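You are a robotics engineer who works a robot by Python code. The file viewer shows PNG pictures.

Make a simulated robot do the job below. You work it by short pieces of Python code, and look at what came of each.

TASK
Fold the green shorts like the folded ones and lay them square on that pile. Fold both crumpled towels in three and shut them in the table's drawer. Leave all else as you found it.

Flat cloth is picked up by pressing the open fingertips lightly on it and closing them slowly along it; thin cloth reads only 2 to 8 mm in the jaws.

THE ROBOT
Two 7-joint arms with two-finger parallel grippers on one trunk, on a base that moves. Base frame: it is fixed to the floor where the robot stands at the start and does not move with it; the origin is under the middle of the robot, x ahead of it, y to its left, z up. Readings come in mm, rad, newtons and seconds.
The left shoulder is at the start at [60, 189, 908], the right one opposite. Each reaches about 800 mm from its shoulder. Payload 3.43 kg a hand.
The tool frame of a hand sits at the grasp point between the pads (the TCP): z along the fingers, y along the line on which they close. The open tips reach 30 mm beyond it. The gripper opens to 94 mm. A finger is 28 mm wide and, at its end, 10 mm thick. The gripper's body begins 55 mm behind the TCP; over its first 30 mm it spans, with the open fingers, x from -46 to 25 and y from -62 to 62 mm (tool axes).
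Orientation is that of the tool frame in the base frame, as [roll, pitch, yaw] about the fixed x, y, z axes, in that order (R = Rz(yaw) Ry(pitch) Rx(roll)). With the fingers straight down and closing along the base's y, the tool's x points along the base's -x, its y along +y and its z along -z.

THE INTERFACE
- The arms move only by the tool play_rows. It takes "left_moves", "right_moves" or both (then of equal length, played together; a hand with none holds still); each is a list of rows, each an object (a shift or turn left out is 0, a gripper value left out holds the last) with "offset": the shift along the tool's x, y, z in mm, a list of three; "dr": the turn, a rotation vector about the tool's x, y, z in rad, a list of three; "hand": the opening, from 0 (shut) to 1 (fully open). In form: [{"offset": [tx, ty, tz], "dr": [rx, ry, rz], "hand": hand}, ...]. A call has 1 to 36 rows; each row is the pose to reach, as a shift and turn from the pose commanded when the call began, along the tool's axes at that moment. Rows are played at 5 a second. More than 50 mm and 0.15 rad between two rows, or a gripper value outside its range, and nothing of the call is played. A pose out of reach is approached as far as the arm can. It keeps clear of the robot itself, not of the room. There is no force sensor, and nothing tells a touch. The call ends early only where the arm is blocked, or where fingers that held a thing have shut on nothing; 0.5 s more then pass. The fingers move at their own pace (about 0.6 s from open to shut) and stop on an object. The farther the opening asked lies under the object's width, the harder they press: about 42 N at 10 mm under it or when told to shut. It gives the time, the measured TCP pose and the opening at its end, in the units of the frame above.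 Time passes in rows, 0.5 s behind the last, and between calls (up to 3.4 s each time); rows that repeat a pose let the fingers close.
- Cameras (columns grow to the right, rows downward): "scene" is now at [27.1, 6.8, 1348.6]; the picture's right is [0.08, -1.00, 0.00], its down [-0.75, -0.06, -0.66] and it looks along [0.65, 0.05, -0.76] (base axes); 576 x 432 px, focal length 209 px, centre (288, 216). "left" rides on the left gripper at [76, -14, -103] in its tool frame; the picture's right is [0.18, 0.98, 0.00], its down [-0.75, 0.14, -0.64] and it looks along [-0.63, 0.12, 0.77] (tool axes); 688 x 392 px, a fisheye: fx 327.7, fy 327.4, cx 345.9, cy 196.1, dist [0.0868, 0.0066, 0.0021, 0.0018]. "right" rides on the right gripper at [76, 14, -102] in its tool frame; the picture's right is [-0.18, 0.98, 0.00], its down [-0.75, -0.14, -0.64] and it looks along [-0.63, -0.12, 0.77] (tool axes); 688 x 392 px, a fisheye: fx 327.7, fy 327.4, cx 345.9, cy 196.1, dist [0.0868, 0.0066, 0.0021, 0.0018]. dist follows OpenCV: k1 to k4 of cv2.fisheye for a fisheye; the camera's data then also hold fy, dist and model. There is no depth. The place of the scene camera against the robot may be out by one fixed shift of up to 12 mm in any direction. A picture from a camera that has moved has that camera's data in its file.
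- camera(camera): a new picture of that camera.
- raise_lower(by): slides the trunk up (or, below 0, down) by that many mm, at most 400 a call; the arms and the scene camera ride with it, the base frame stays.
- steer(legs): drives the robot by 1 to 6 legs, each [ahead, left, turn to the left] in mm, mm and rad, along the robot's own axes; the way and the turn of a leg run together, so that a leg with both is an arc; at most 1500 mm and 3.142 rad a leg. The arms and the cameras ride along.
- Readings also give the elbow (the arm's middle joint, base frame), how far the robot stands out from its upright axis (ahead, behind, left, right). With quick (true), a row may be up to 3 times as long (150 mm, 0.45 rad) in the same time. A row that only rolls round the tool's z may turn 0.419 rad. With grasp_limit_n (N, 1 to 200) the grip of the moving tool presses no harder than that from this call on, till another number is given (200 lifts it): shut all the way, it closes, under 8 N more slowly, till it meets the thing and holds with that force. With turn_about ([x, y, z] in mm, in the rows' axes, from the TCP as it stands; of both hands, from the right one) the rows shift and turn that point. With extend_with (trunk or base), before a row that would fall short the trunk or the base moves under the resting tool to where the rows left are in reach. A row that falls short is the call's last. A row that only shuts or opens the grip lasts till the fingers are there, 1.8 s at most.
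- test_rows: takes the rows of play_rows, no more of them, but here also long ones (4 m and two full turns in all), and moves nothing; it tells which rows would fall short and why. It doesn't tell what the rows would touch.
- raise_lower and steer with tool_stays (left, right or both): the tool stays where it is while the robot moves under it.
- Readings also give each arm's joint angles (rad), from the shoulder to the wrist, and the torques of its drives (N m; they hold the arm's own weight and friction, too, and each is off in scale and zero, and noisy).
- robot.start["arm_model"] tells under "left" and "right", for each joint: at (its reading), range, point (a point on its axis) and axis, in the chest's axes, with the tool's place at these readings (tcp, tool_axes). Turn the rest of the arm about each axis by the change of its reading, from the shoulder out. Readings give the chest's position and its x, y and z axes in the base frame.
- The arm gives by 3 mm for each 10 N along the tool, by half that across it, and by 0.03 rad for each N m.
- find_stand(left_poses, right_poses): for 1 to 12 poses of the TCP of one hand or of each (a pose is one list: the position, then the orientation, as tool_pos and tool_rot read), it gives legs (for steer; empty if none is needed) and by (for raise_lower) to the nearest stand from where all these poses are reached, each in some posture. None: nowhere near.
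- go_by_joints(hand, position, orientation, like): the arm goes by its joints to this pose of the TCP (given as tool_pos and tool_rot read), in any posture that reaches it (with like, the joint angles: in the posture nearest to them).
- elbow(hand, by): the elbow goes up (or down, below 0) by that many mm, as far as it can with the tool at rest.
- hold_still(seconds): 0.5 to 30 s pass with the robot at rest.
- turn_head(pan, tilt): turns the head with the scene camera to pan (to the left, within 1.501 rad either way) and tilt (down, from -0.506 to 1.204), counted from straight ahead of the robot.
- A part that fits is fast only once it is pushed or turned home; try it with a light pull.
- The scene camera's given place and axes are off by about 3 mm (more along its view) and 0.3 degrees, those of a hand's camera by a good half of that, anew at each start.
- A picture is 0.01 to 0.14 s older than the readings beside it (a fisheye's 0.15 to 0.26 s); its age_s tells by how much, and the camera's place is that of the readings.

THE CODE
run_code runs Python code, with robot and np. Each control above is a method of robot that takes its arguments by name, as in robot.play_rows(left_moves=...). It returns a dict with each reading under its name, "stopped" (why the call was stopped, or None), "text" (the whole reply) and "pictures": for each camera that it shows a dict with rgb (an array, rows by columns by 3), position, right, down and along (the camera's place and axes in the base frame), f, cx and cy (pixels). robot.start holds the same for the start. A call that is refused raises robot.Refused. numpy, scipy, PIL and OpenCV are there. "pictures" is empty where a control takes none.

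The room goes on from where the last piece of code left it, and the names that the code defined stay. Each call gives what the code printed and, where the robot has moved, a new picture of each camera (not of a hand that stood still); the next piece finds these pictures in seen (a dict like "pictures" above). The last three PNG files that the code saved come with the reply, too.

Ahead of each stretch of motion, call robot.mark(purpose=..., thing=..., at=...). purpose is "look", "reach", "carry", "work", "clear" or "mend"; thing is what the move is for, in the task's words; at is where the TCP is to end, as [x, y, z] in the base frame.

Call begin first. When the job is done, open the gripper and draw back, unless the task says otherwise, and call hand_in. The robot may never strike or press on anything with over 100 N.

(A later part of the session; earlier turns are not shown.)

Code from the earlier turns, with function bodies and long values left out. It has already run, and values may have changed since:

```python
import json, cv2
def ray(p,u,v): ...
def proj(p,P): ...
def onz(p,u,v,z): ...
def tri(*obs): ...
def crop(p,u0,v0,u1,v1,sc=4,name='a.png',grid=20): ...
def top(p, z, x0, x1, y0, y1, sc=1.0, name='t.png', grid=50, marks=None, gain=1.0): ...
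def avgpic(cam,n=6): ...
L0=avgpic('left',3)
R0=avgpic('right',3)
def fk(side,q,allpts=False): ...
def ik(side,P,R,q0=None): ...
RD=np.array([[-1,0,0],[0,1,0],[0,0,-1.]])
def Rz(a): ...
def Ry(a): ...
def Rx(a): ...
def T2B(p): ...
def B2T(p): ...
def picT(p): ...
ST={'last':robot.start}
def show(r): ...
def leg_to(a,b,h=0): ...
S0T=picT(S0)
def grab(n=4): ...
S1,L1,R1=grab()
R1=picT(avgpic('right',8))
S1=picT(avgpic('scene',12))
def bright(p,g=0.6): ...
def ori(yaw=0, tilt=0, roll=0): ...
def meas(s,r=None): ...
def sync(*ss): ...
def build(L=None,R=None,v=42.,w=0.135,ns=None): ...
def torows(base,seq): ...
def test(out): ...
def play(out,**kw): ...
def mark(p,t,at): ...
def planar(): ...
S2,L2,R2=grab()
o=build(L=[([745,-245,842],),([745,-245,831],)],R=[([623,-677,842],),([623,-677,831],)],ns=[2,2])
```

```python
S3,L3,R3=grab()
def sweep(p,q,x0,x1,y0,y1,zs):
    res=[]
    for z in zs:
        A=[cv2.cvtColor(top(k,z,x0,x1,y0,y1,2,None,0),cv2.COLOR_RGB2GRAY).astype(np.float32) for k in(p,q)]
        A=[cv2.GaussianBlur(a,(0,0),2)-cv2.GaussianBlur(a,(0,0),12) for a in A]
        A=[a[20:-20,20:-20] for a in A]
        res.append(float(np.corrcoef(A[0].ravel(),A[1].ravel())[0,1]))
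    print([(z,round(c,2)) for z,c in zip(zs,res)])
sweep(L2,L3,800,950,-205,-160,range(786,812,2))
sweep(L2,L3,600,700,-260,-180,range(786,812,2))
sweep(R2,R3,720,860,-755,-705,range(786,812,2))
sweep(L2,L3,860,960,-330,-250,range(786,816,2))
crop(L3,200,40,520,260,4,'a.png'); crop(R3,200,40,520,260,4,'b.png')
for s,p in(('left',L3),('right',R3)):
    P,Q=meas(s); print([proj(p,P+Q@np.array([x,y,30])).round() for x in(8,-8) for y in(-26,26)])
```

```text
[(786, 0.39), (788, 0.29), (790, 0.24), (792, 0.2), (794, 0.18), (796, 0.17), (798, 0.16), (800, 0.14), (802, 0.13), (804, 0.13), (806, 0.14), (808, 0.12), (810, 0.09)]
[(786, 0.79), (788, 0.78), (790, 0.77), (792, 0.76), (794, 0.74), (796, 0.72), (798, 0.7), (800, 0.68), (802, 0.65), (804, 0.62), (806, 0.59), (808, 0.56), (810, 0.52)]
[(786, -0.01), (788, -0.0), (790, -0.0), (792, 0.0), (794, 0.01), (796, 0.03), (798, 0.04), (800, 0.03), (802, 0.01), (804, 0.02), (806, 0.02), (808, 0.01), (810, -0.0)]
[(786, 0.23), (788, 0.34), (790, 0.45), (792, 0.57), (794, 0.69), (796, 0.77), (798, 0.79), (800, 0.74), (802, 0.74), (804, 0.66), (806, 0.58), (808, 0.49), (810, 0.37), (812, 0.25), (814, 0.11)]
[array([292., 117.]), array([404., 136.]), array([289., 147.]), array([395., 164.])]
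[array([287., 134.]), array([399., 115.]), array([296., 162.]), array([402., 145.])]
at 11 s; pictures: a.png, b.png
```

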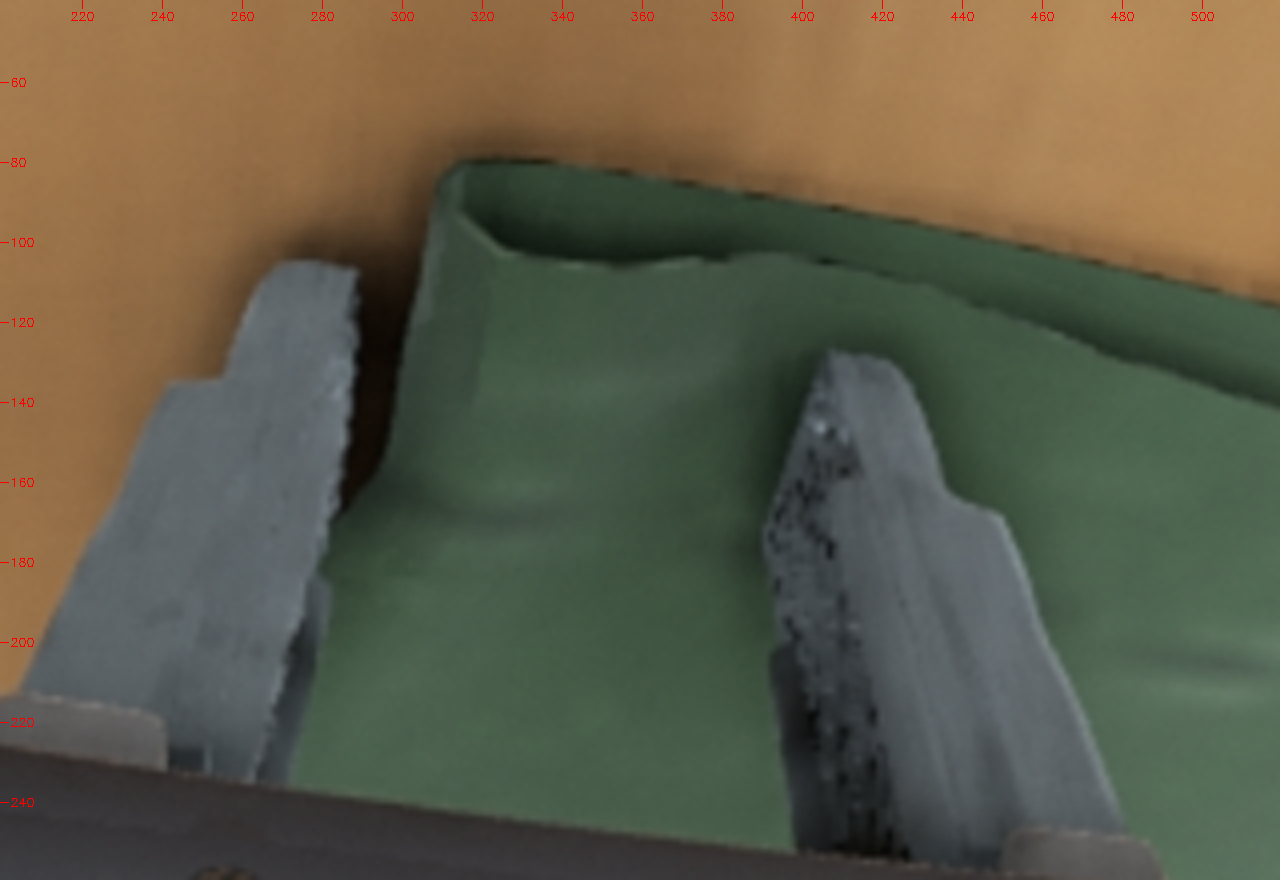

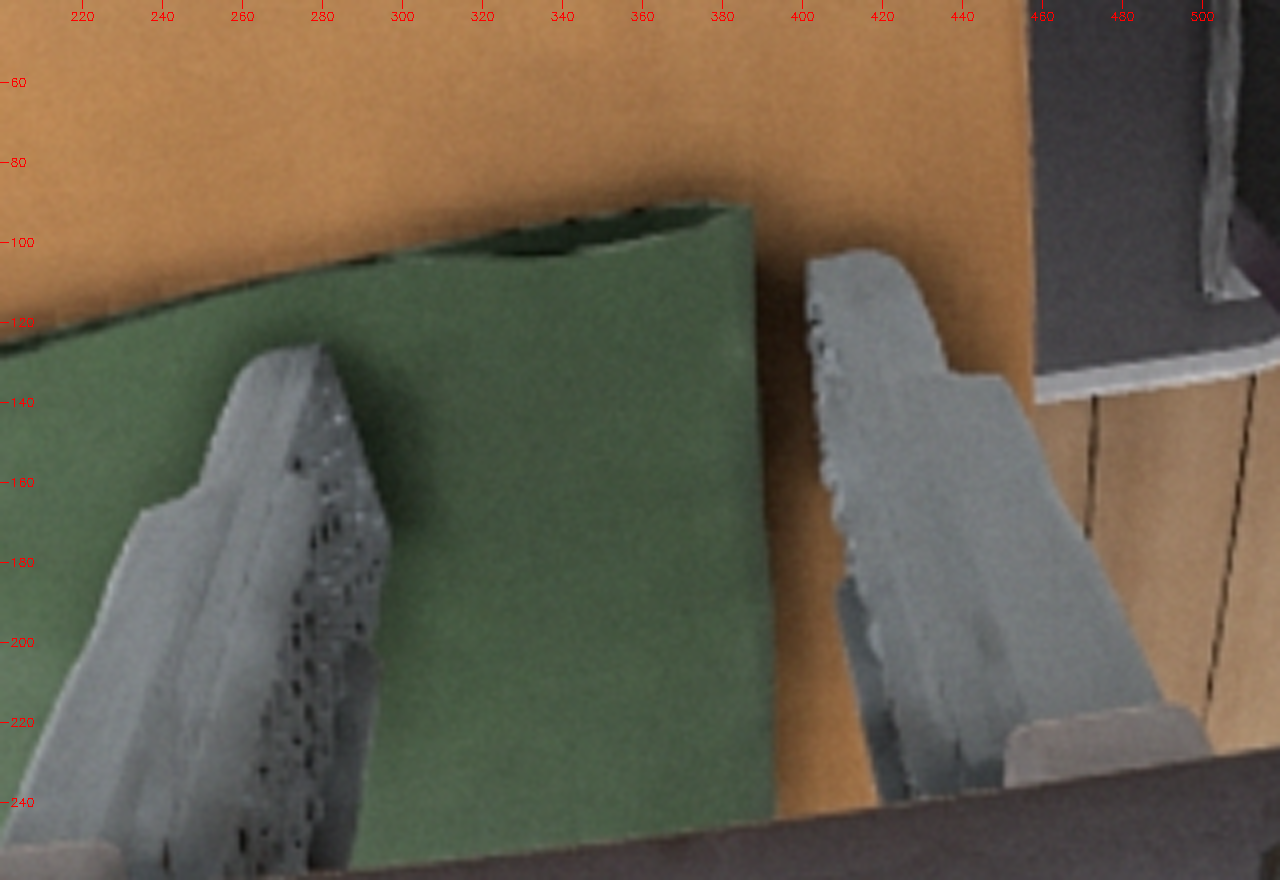

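```python
o=build(L=[([745,-245,827],)],R=[([623,-677,827],)],ns=[2])
r=play(o)
```

```text
left at [ 744.1 -244.8  831.4] err [-0.9  0.2  4.4] rerr [-0.002 -0.014 -0.003] gap 52.1 tq [-0.62, -6.35, -4.27, 0.4, 0.28, 0.35, 0.06] q [0.223, 0.442, 0.592, 1.986, 0.045, 0.108, -1.847]
right at [ 622.1 -676.4  832.2] err [-0.9  0.6  5.2] rerr [-0.    -0.014 -0.003] gap 51.8 tq [-0.57, -2.12, -2.53, -0.2, -0.1, 0.44, -0.09] q [-0.065, 0.145, 0.922, 2.278, 0.005, -0.215, -1.503]
t 11.7 rows 2 chest 1105.3
at 12 s; pictures: scene
```

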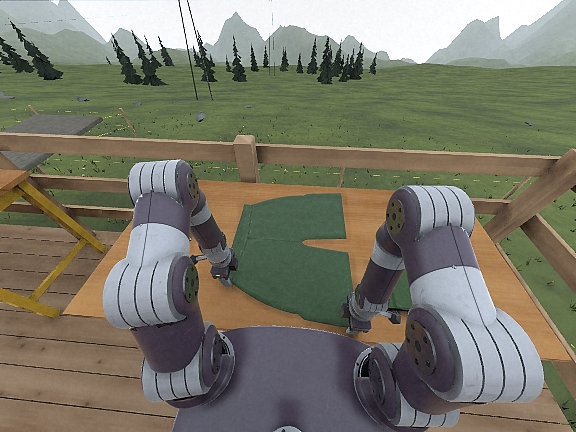

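```python
o=build(L=[([745,-245,829],None,0.45),(None,None,0.0),(None,None,0.0)],R=[([623,-677,829.5],None,0.45),(None,None,0.0),(None,None,0.0)],ns=[1,6,2])
r=play(o)
S4,L4,R4=grab(1)
crop(L4,200,40,520,260,3,'a.png'); crop(R4,200,40,520,260,3,'b.png')
```

```text
left at [ 745.1 -244.9  831.9] err [0.1 0.1 2.9] rerr [-0.003 -0.006 -0.005] gap 7.7 tq [-0.46, -8.29, -5.79, -0.14, 0.24, 0.18, 0.06] q [0.223, 0.442, 0.585, 1.986, 0.037, 0.126, -1.841]
right at [ 624.6 -676.6  832.7] err [1.6 0.4 3.2] rerr [-0.003 -0.015  0.004] gap 6.3 tq [-0.01, -2.46, -2.34, 1.46, -0.14, 0.91, -0.06] q [-0.068, 0.14, 0.916, 2.278, 0.019, -0.208, -1.52]
t 19.2 rows 9 chest 1104.9
at 19 s; pictures: scene, right, left, a.png, b.png
```

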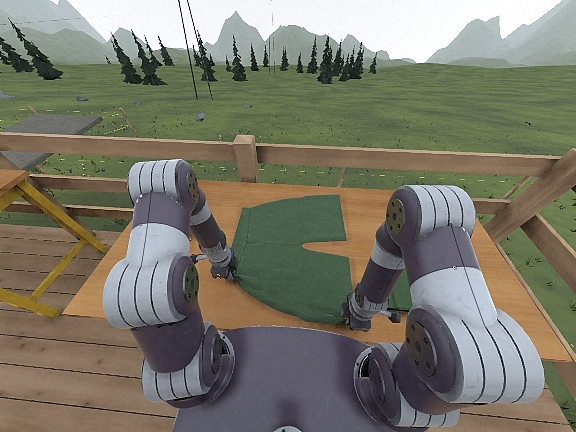

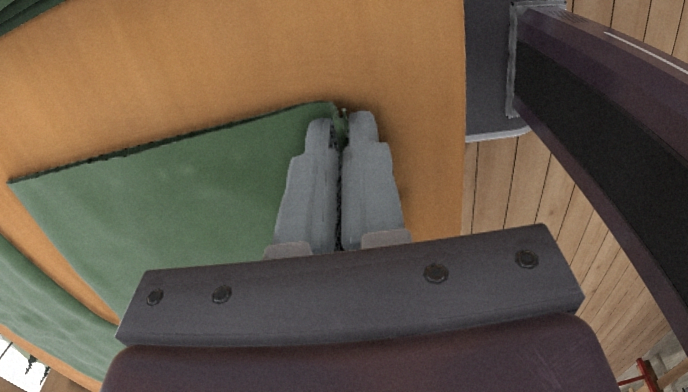

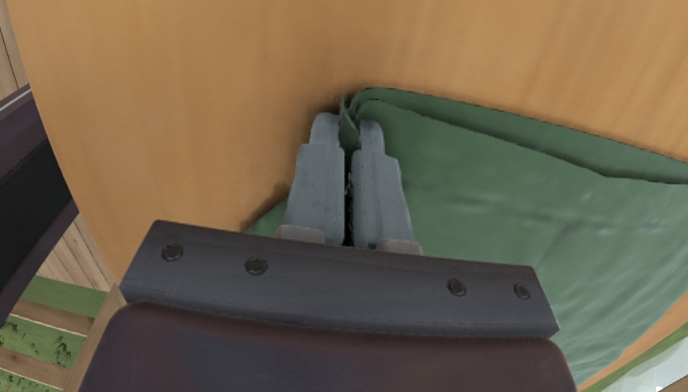

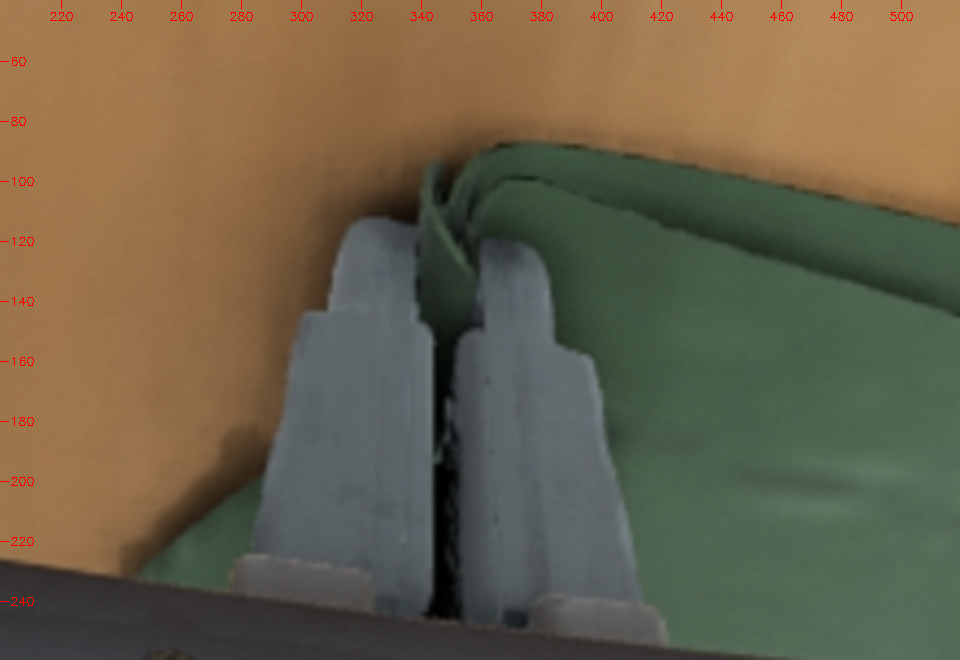

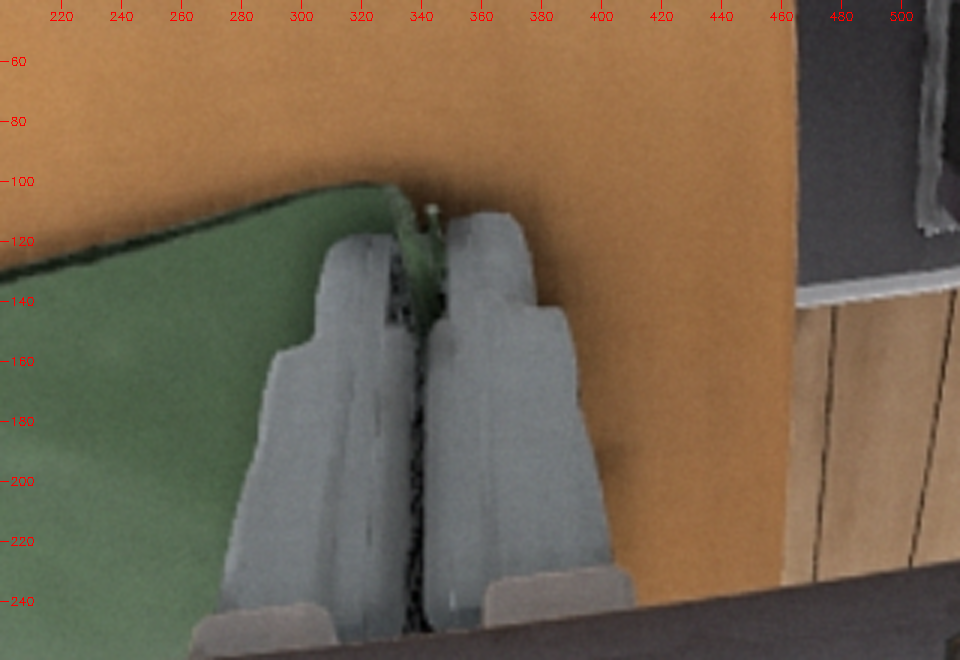

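```python
mark('work','green shorts',[990,-677,835])
r=robot.raise_lower(by=175); show(r); sync()
o=build(L=[([690,-245,1060],ori(-np.pi/2,0.1)),([665,-245,1105],ori(-np.pi/2,0.15))],R=[([640,-677,1120],ori(np.pi/2,0.1)),([655,-677,1215],ori(np.pi/2,0.15))],v=36)
test(o)
```

```text
left T [ 745.6 -244.9 1003.4] rot [-3.14, 0.002, 1.738] gap 4.5 q [0.22, 0.443, 0.597, 1.976, 0.01, 0.127, -1.808]
right T [ 623.6 -677.2 1003.9] rot [-3.14, -0.002, -1.401] gap 4.2 q [-0.063, 0.171, 0.902, 2.283, 0.01, -0.22, -1.517]
t 22.5 base T [ 399.6 -495. ] 0.006 chest z 1279.0 stopped None
rows 7 right hand would fall short: row 6, 7 (row 6: joint 2, 4 at its end (1 is at the shoulder); short by 11.0 mm and 0.017 rad; the last pose is in reach with the trunk moved by 50.0 mm; with extend_with the robot looks for a place from which the rows are in reach)
at 23 s; pictures: scene, right, left
```

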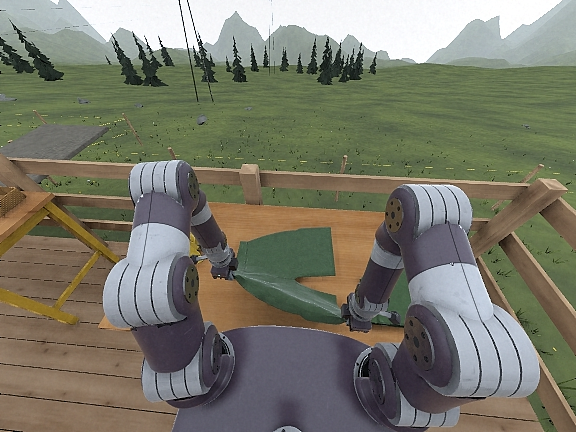

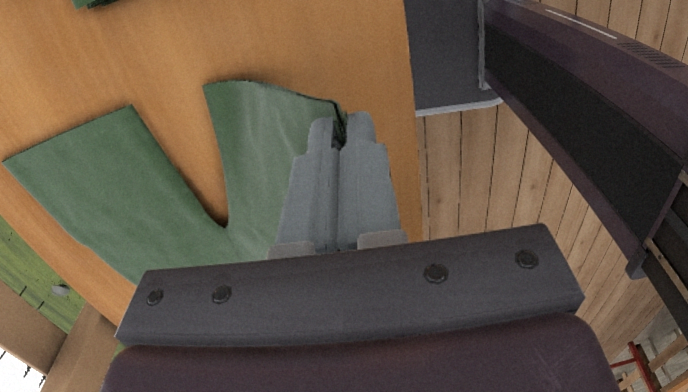

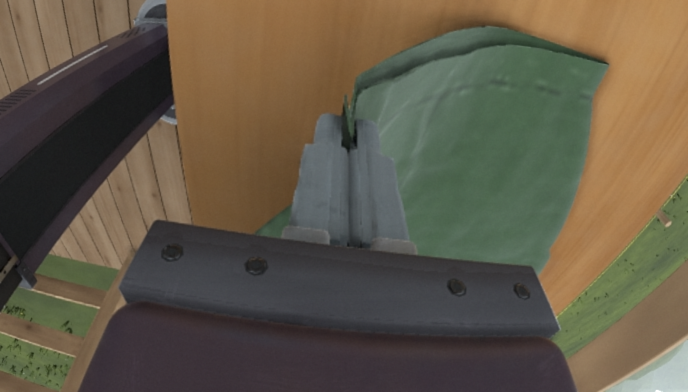

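```python
S5,L5,R5=grab(2)
top(S5,803,560,1350,-1000,-100,1.0,'a.png',50)
top(R5,803,560,1350,-1000,-100,1.0,'b.png',50)
top(L5,803,560,1350,-1000,-100,1.0,'c.png',50)
print(onz(R5,2,162,803),onz(R5,133,104,803),onz(R5,226,226,803),onz(L5,608,65,803))
```

```text
[1149.65744084 -658.80923225  803.        ] [ 860.29812567 -672.61316576  803.        ] [ 825.44787368 -479.51271471  803.        ] [1016.20554955 -188.51097146  803.        ]
at 23 s; pictures: a.png, b.png, c.png
```

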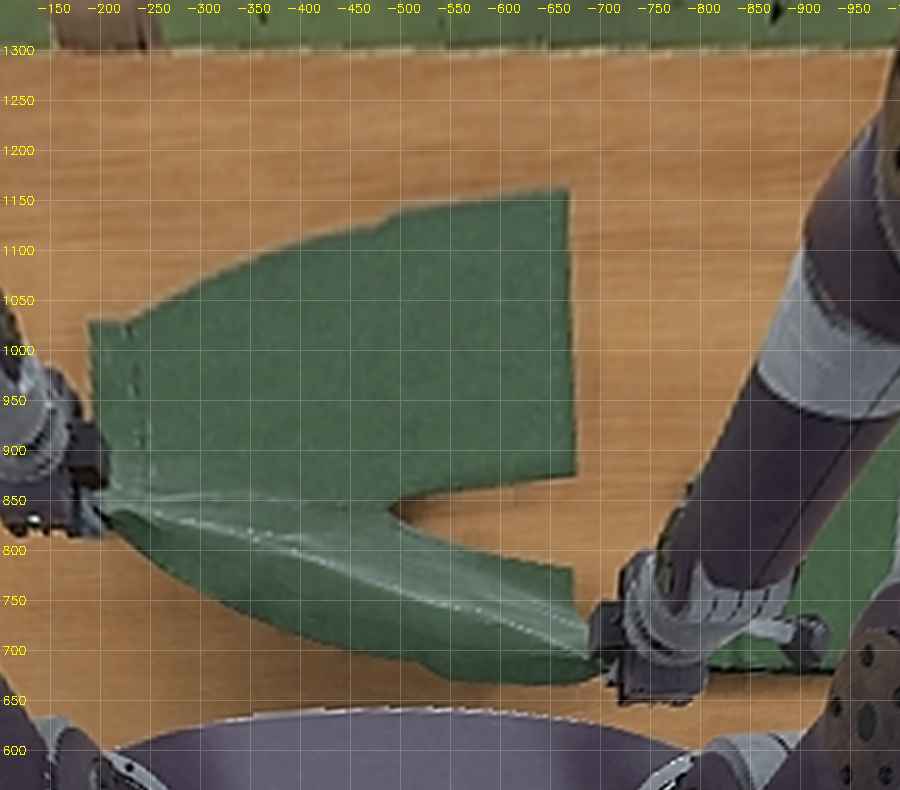

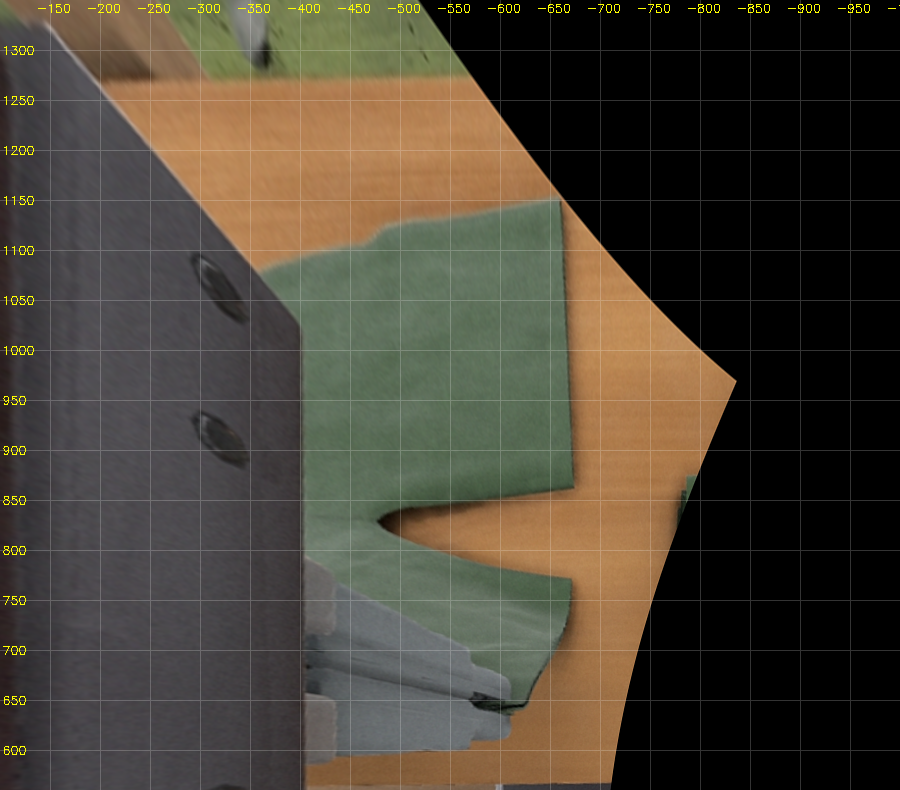

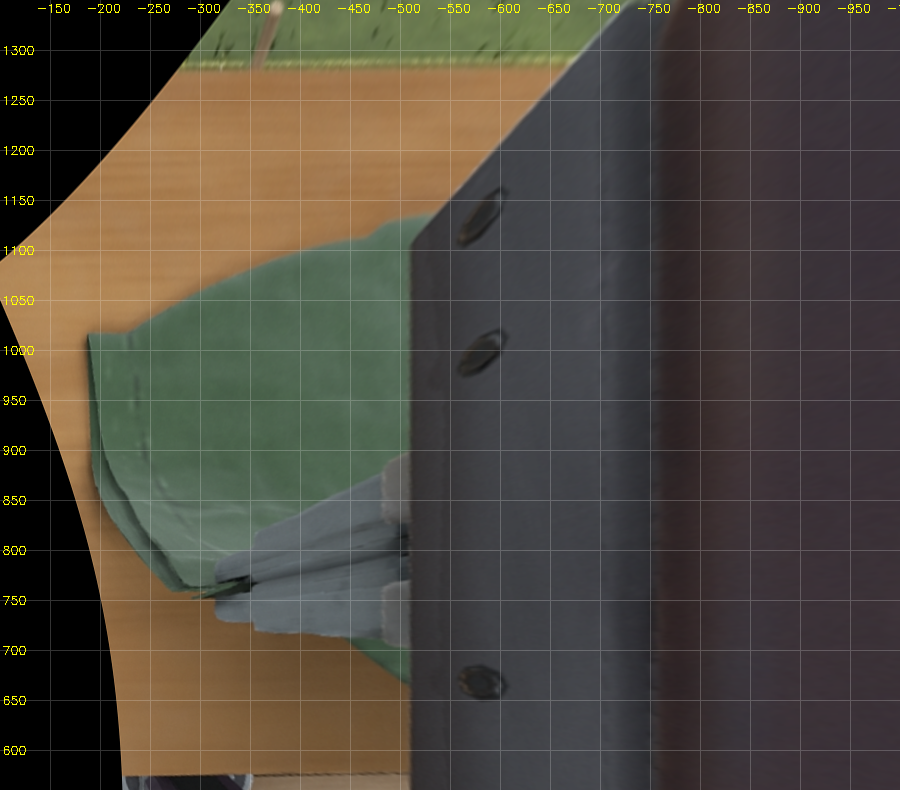

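```python
o=build(L=[([690,-250,1035],ori(-np.pi/2,0.05)),([650,-252,1075],ori(-np.pi/2,0.1))],R=[([640,-677,1105],ori(np.pi/2,0.05)),([672,-677,1205],ori(np.pi/2,0.1))],v=30)
t=test(o)
if 'every row' in t['text']:
    r=play(o)
    S5,L5,R5=grab(2)
    top(S5,803,560,1350,-1000,-100,1.0,'a.png',50)
    top(R5,803,560,1350,-1000,-100,1.0,'b.png',50)
    top(L5,803,560,1350,-1000,-100,1.0,'c.png',50)
```

```text
rows 8 every row is in reach
left at [ 647.6 -252.2 1075.9] err [-2.4 -0.2  0.9] rerr [ 0.    -0.003  0.002] gap 4.5 tq [-0.71, -4.94, -7.04, -1.53, 0.14, -0.35, 0.03] q [0.328, -0.229, 0.918, 2.264, 0.358, 0.096, -2.257]
right at [ 669.9 -676.8 1206.6] err [-2.1  0.2  1.6] rerr [-0.    -0.002 -0.008] gap 4.2 tq [0.01, -1.6, -5.52, -4.53, -0.34, -0.21, -0.05] q [-0.052, -0.316, 0.321, 2.431, -0.01, 0.606, -1.497]
t 24.8 rows 8 chest 1284.1
at 26 s; pictures: scene, right, left, a.png, b.png, c.png
```

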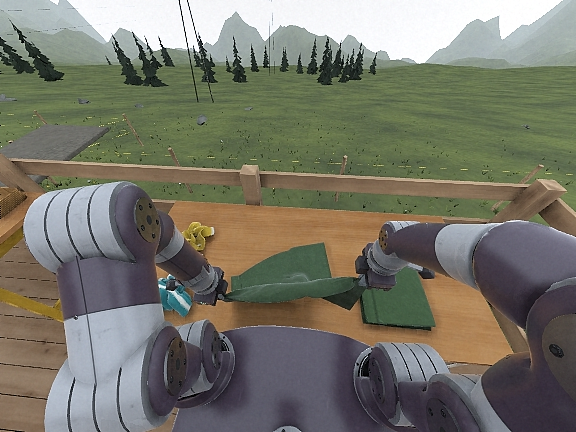

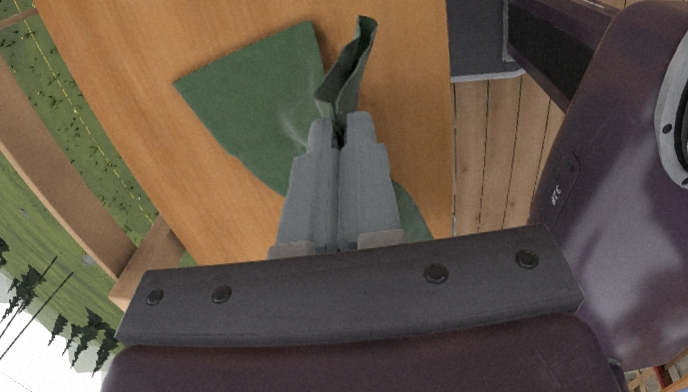

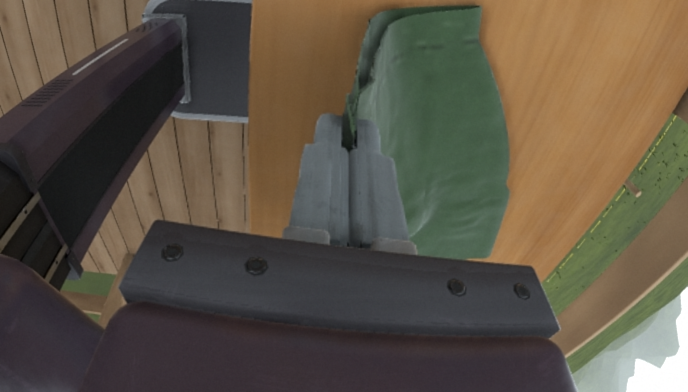

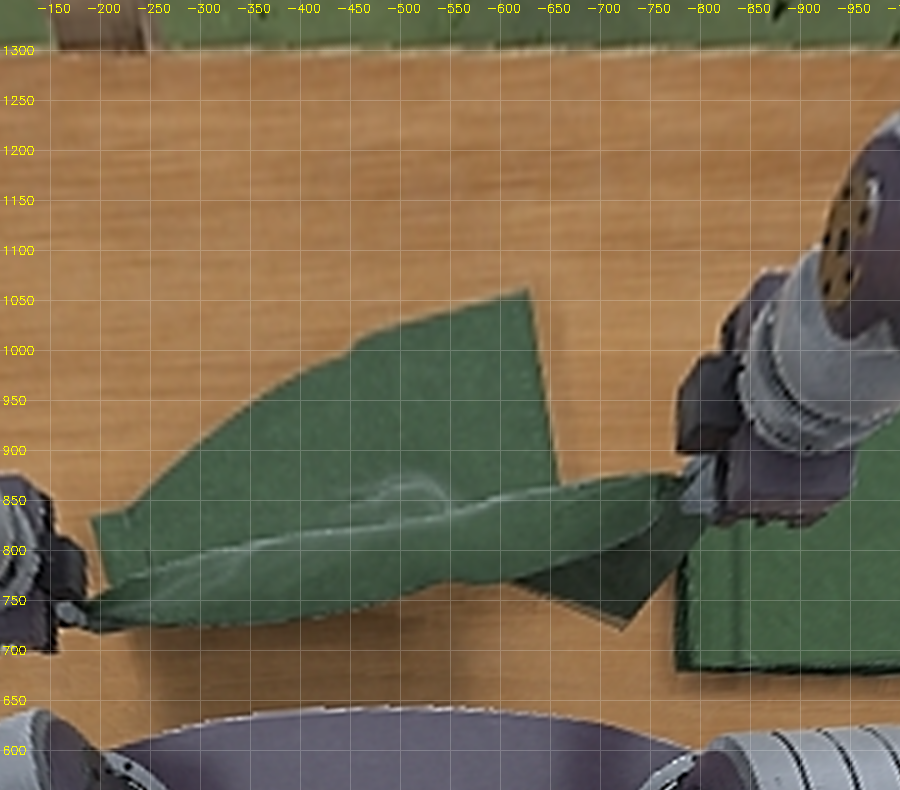

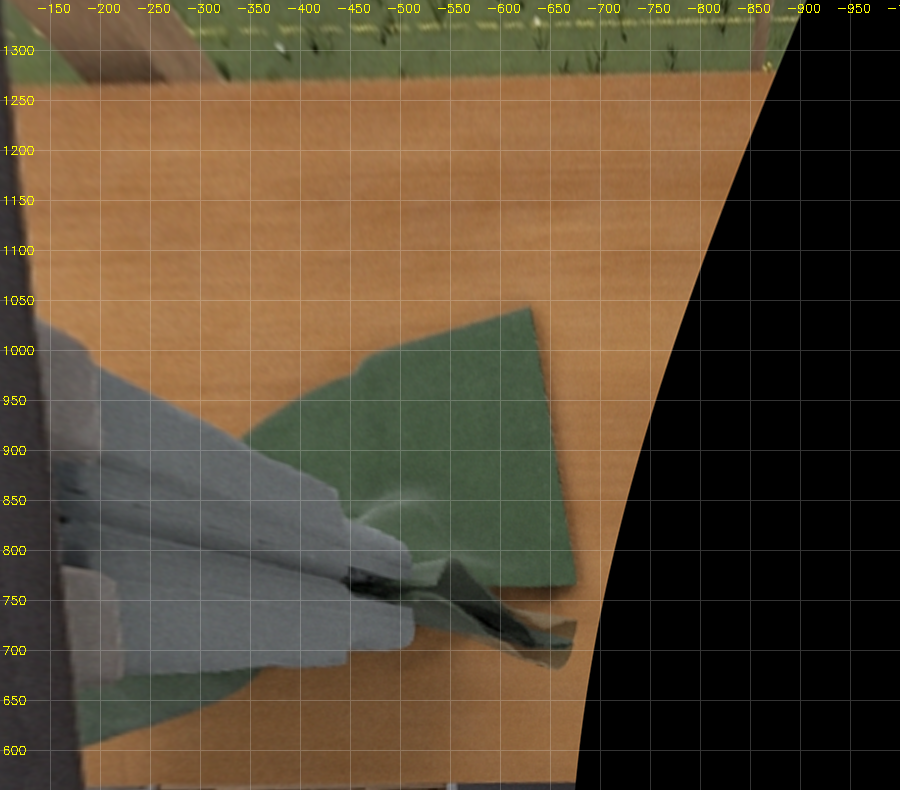

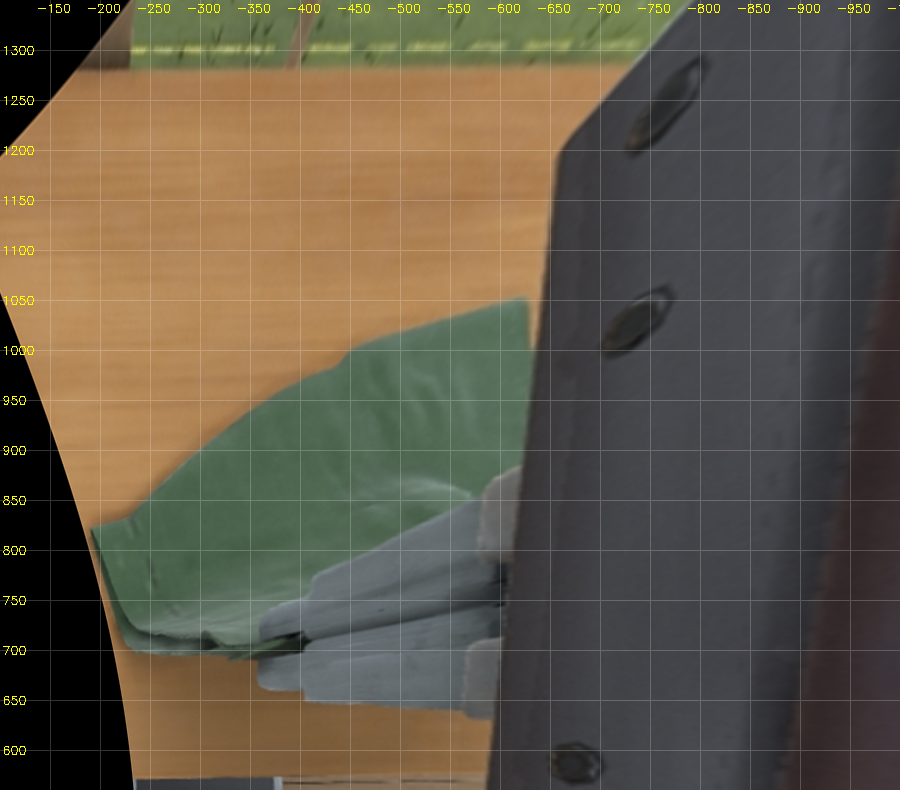

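```python
ph=np.radians(11); u=np.array([np.cos(ph),np.sin(ph),0]); ez=np.array([0,0,1.])
Lt=np.array([783,-223,0.]); Rt=np.array([997,-617,0.])
def PL(x,h): return Lt+(x-149)*u+(828+h)*ez
def PR(x,h): return Rt+(x-274)*u+(828+h)*ez
def oL(t): return Rz(ph)@ori(-np.pi/2,t)
def oR(t): return Rz(ph)@ori(np.pi/2,t)
mark('work','green shorts',PR(274,14))
Lk=[(PL(-12,165),oL(0)),(PL(25,138),oL(-0.1)),(PL(85,98),oL(-0.25)),(PL(128,52),oL(-0.35)),(PL(149,16),oL(-0.4))]
Rk=[(PR(-8,288),oR(0.05)),(PR(55,245),oR(0.05)),(PR(160,170),oR(0.05)),(PR(238,80),oR(0.05)),(PR(274,16),oR(0.08))]
print([round(np.linalg.norm(a[0]-b[0])) for a,b in zip(Lk,Rk)])
o=build(L=Lk,R=Rk,v=30)
t=test(o)
if 'every row' in t['text']:
    r=play(o)
    S5,L5,R5=grab(3)
    top(S5,808,560,1150,-850,-100,1.5,'a.png',50)
```

```text
[445, 443, 442, 445, 448]
rows 19 left hand would fall short: row 10, 11, 12, 13, 14, 15, 16, 17, 18, 19 (row 10: the arm can't take that pose from this posture; short by 6.0 mm and 0.017 rad; another posture of the arm reaches the last pose; with extend_with the robot looks for a place from which the rows are in reach)
at 26 s; pictures: scene
```

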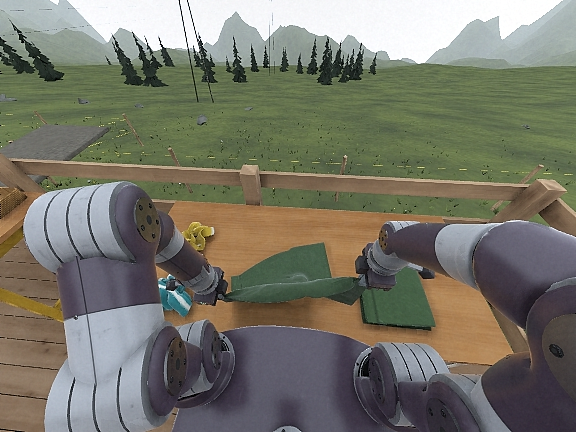

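```python
def shoulder(s):
    r=ST['last']; c=np.array(r['chest position']); A=np.array(r['chest axes']).T
    return B2T(c+A@np.array([59,189 if s=='left' else -189,0]))
def op(s,P,yaw,tilt):
    d=np.asarray(P,float)-shoulder(s); az=np.arctan2(d[1],d[0])
    return Rz(az)@Ry(-tilt)@Rz(yaw-az)@RD
def K(s,P,yaw,tilt=0,h=None): return (np.array(P,float),op(s,P,yaw,tilt),h)
yl=ph-np.pi/2; yr=ph+np.pi/2
Lk=[K('left',PL(*p),yl,t) for p,t in[((-12,165),0),((25,138),-.1),((85,98),-.25),((128,52),-.35),((149,16),-.4)]]
Rk=[K('right',PR(*p),yr,t) for p,t in[((-8,288),.05),((55,245),.05),((160,170),.05),((238,80),.05),((274,16),.08)]]
o=build(L=Lk,R=Rk,v=30)
t=test(o)
if 'every row' in t['text']:
    r=play(o)
    S5,L5,R5=grab(3)
    top(S5,808,560,1150,-850,-100,1.5,'a.png',50)
```

```text
rows 19 every row is in reach
left at [ 782.8 -222.5  845. ] err [-0.2  0.5  1. ] rerr [ 0.004 -0.006 -0.001] gap 4.5 tq [-0.26, -14.91, -7.15, -0.29, -0.08, 0.77, 0.0] q [0.258, 1.552, -0.248, 1.632, -0.005, 0.595, -1.637]
right at [ 995.4 -616.8  845. ] err [-1.6  0.2  1. ] rerr [-0.003  0.005 -0.004] gap 4.2 tq [1.31, -16.77, -9.88, -4.6, -0.46, -0.57, -0.08] q [-0.127, 1.569, 0.133, 0.698, -0.003, 0.663, -1.623]
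t 31.5 rows 19 chest 1281.9
at 33 s; pictures: scene, right, left, a.png
```

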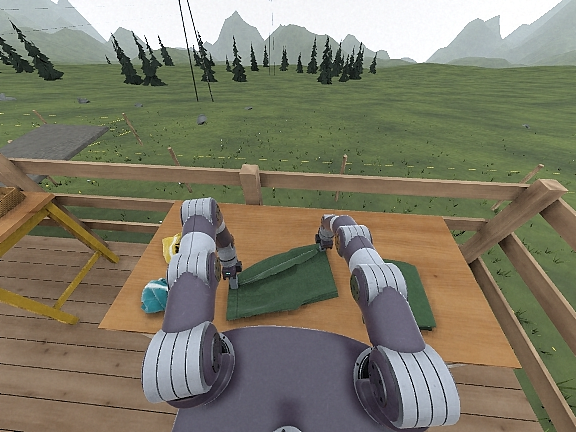

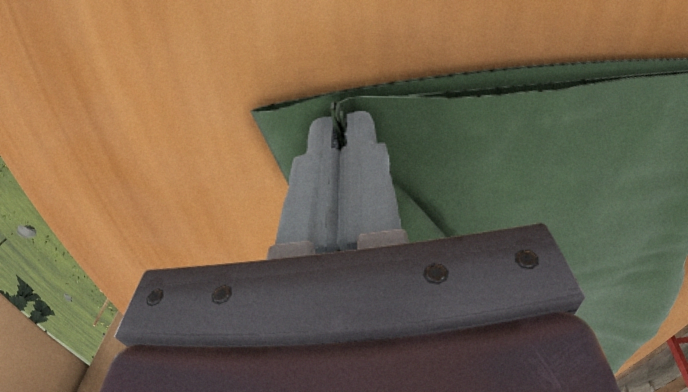

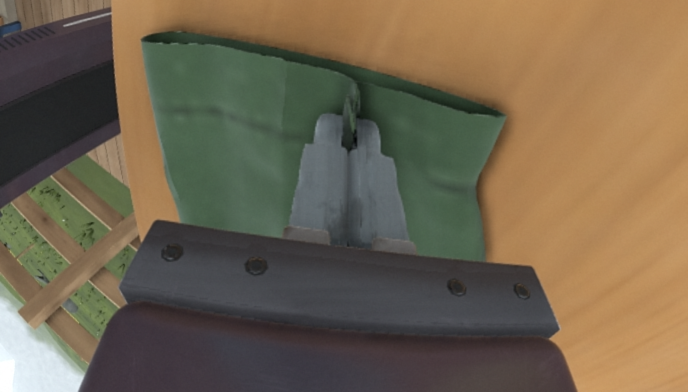

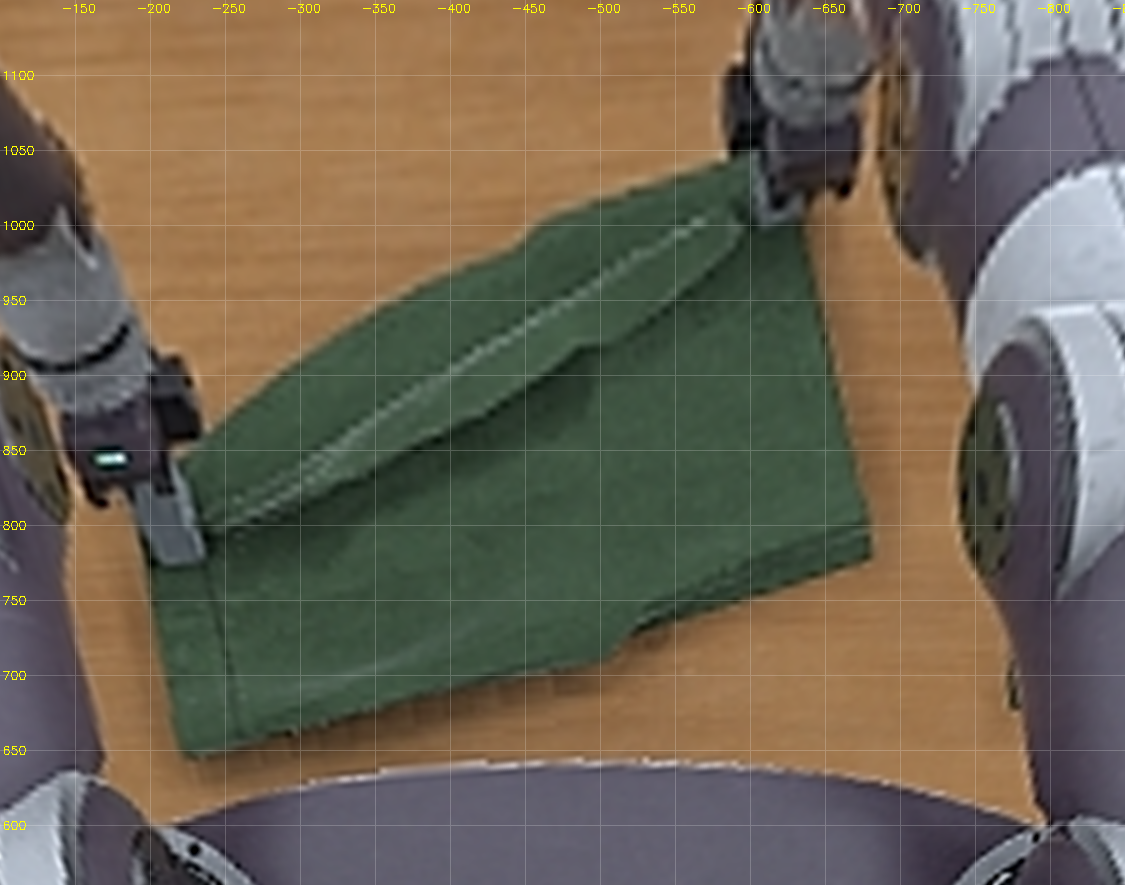

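```python
mark('work','green shorts',PR(274,13))
o=build(L=[K('left',PL(143,14),yl,-0.2,0.55)],R=[K('right',PR(272,13),yr,0.08,0.55)],ns=[3])
r=play(o)
S5,L5,R5=grab(3)
top(S5,808,560,1150,-850,-100,1.5,'a.png',50)
```

```text
left at [ 775.4 -223.9  843.8] err [-1.7  0.2  1.8] rerr [-0.002 -0.001  0.001] gap 51.4 tq [-1.1, -15.55, -6.89, 0.33, 0.26, 0.29, 0.04] q [0.262, 1.452, -0.185, 1.836, 0.003, 0.236, -1.649]
right at [ 993.1 -617.8  842.4] err [-1.9 -0.4  1.4] rerr [-0.001 -0.004 -0.004] gap 51.8 tq [-0.12, -15.82, -9.35, -3.97, -0.11, -0.1, -0.06] q [-0.126, 1.555, 0.152, 0.717, -0.002, 0.632, -1.627]
t 34.3 rows 3 chest 1281.8
at 34 s; pictures: scene, right, left, a.png
```

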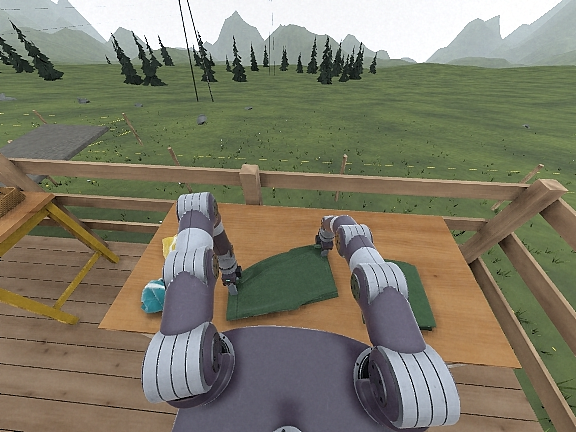

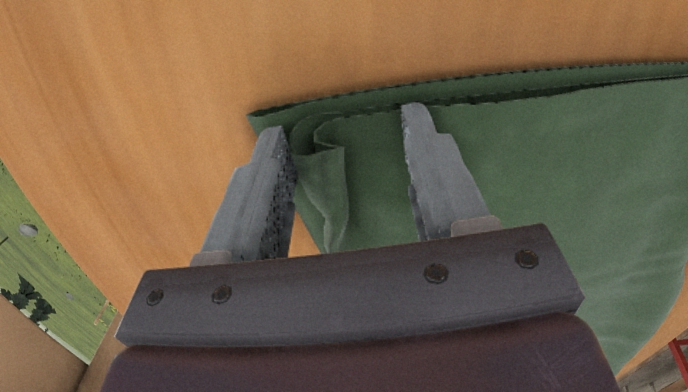

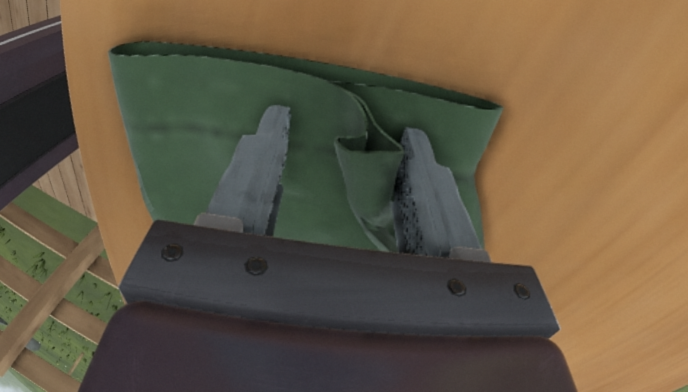

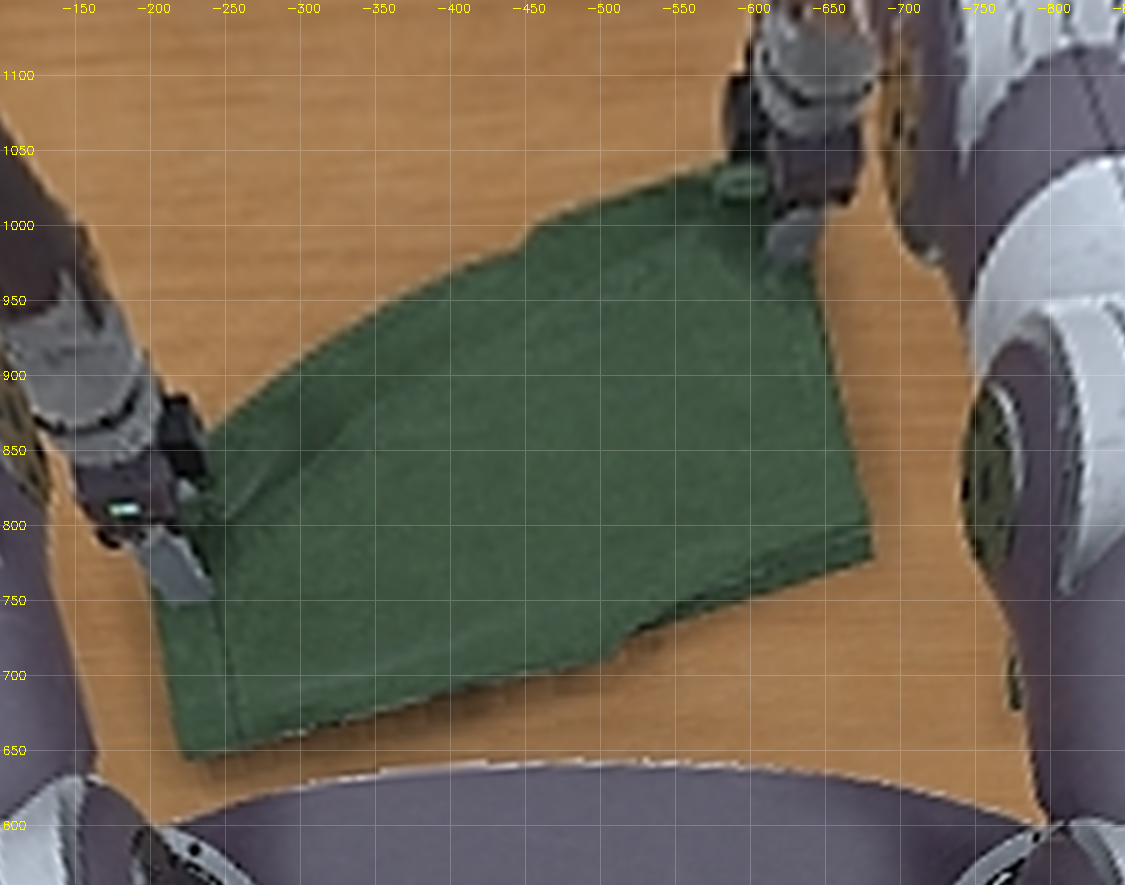

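```python
mark('reach','green shorts',[945,-452,840])
Lk=[K('left',PL(165,35),yl,-0.1),K('left',PL(185,85)+[0,-15,0],yl+0.25,0,0.7),K('left',[940,-452,935],ph,0.0,0.85)]
Rk=[K('right',PR(292,35),yr,0.15),K('right',PR(285,85),yr-0.25,0.12,0.7),(np.array([715,-497,935.]),Rz(ph)@ori(0,0.0),0.85)]
o=build(L=Lk,R=Rk,v=36)
t=test(o)
```

```text
rows 14 every row is in reach
at 34 s; pictures: scene
```

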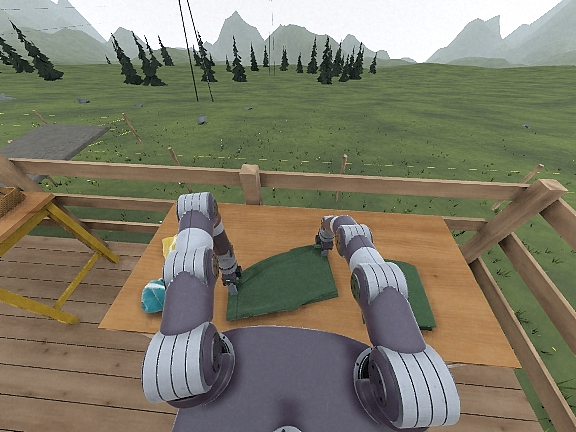

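```python
r=play(o)
S6,L6,R6=grab(3)
top(S6,808,560,1150,-850,-100,1.5,'a.png',50)
top(R6,808,560,1150,-850,-100,1.5,'b.png',50,gain=1.3)
top(L6,808,760,1150,-700,-200,2,'c.png',50,gain=1.3)
```

```text
left at [ 937.9 -452.1  936.8] err [-2.1 -0.1  1.8] rerr [ 0.002  0.    -0.001] gap 78.8 tq [-0.68, -17.88, -9.77, -2.87, 0.27, 0.03, 0.04] q [-0.297, 1.407, -0.284, 1.417, -0.005, 0.602, 0.487]
right at [ 713.9 -496.3  936.2] err [-1.1  0.7  1.2] rerr [ 0.001  0.    -0.003] gap 79.1 tq [-0.28, -10.4, -6.96, -1.31, -0.06, 0.07, -0.1] q [-0.649, 0.684, 0.648, 1.749, -0.016, 0.061, 0.48]
t 38.4 rows 14 chest 1282.6
at 38 s; pictures: scene, right, left, a.png, b.png, c.png
```

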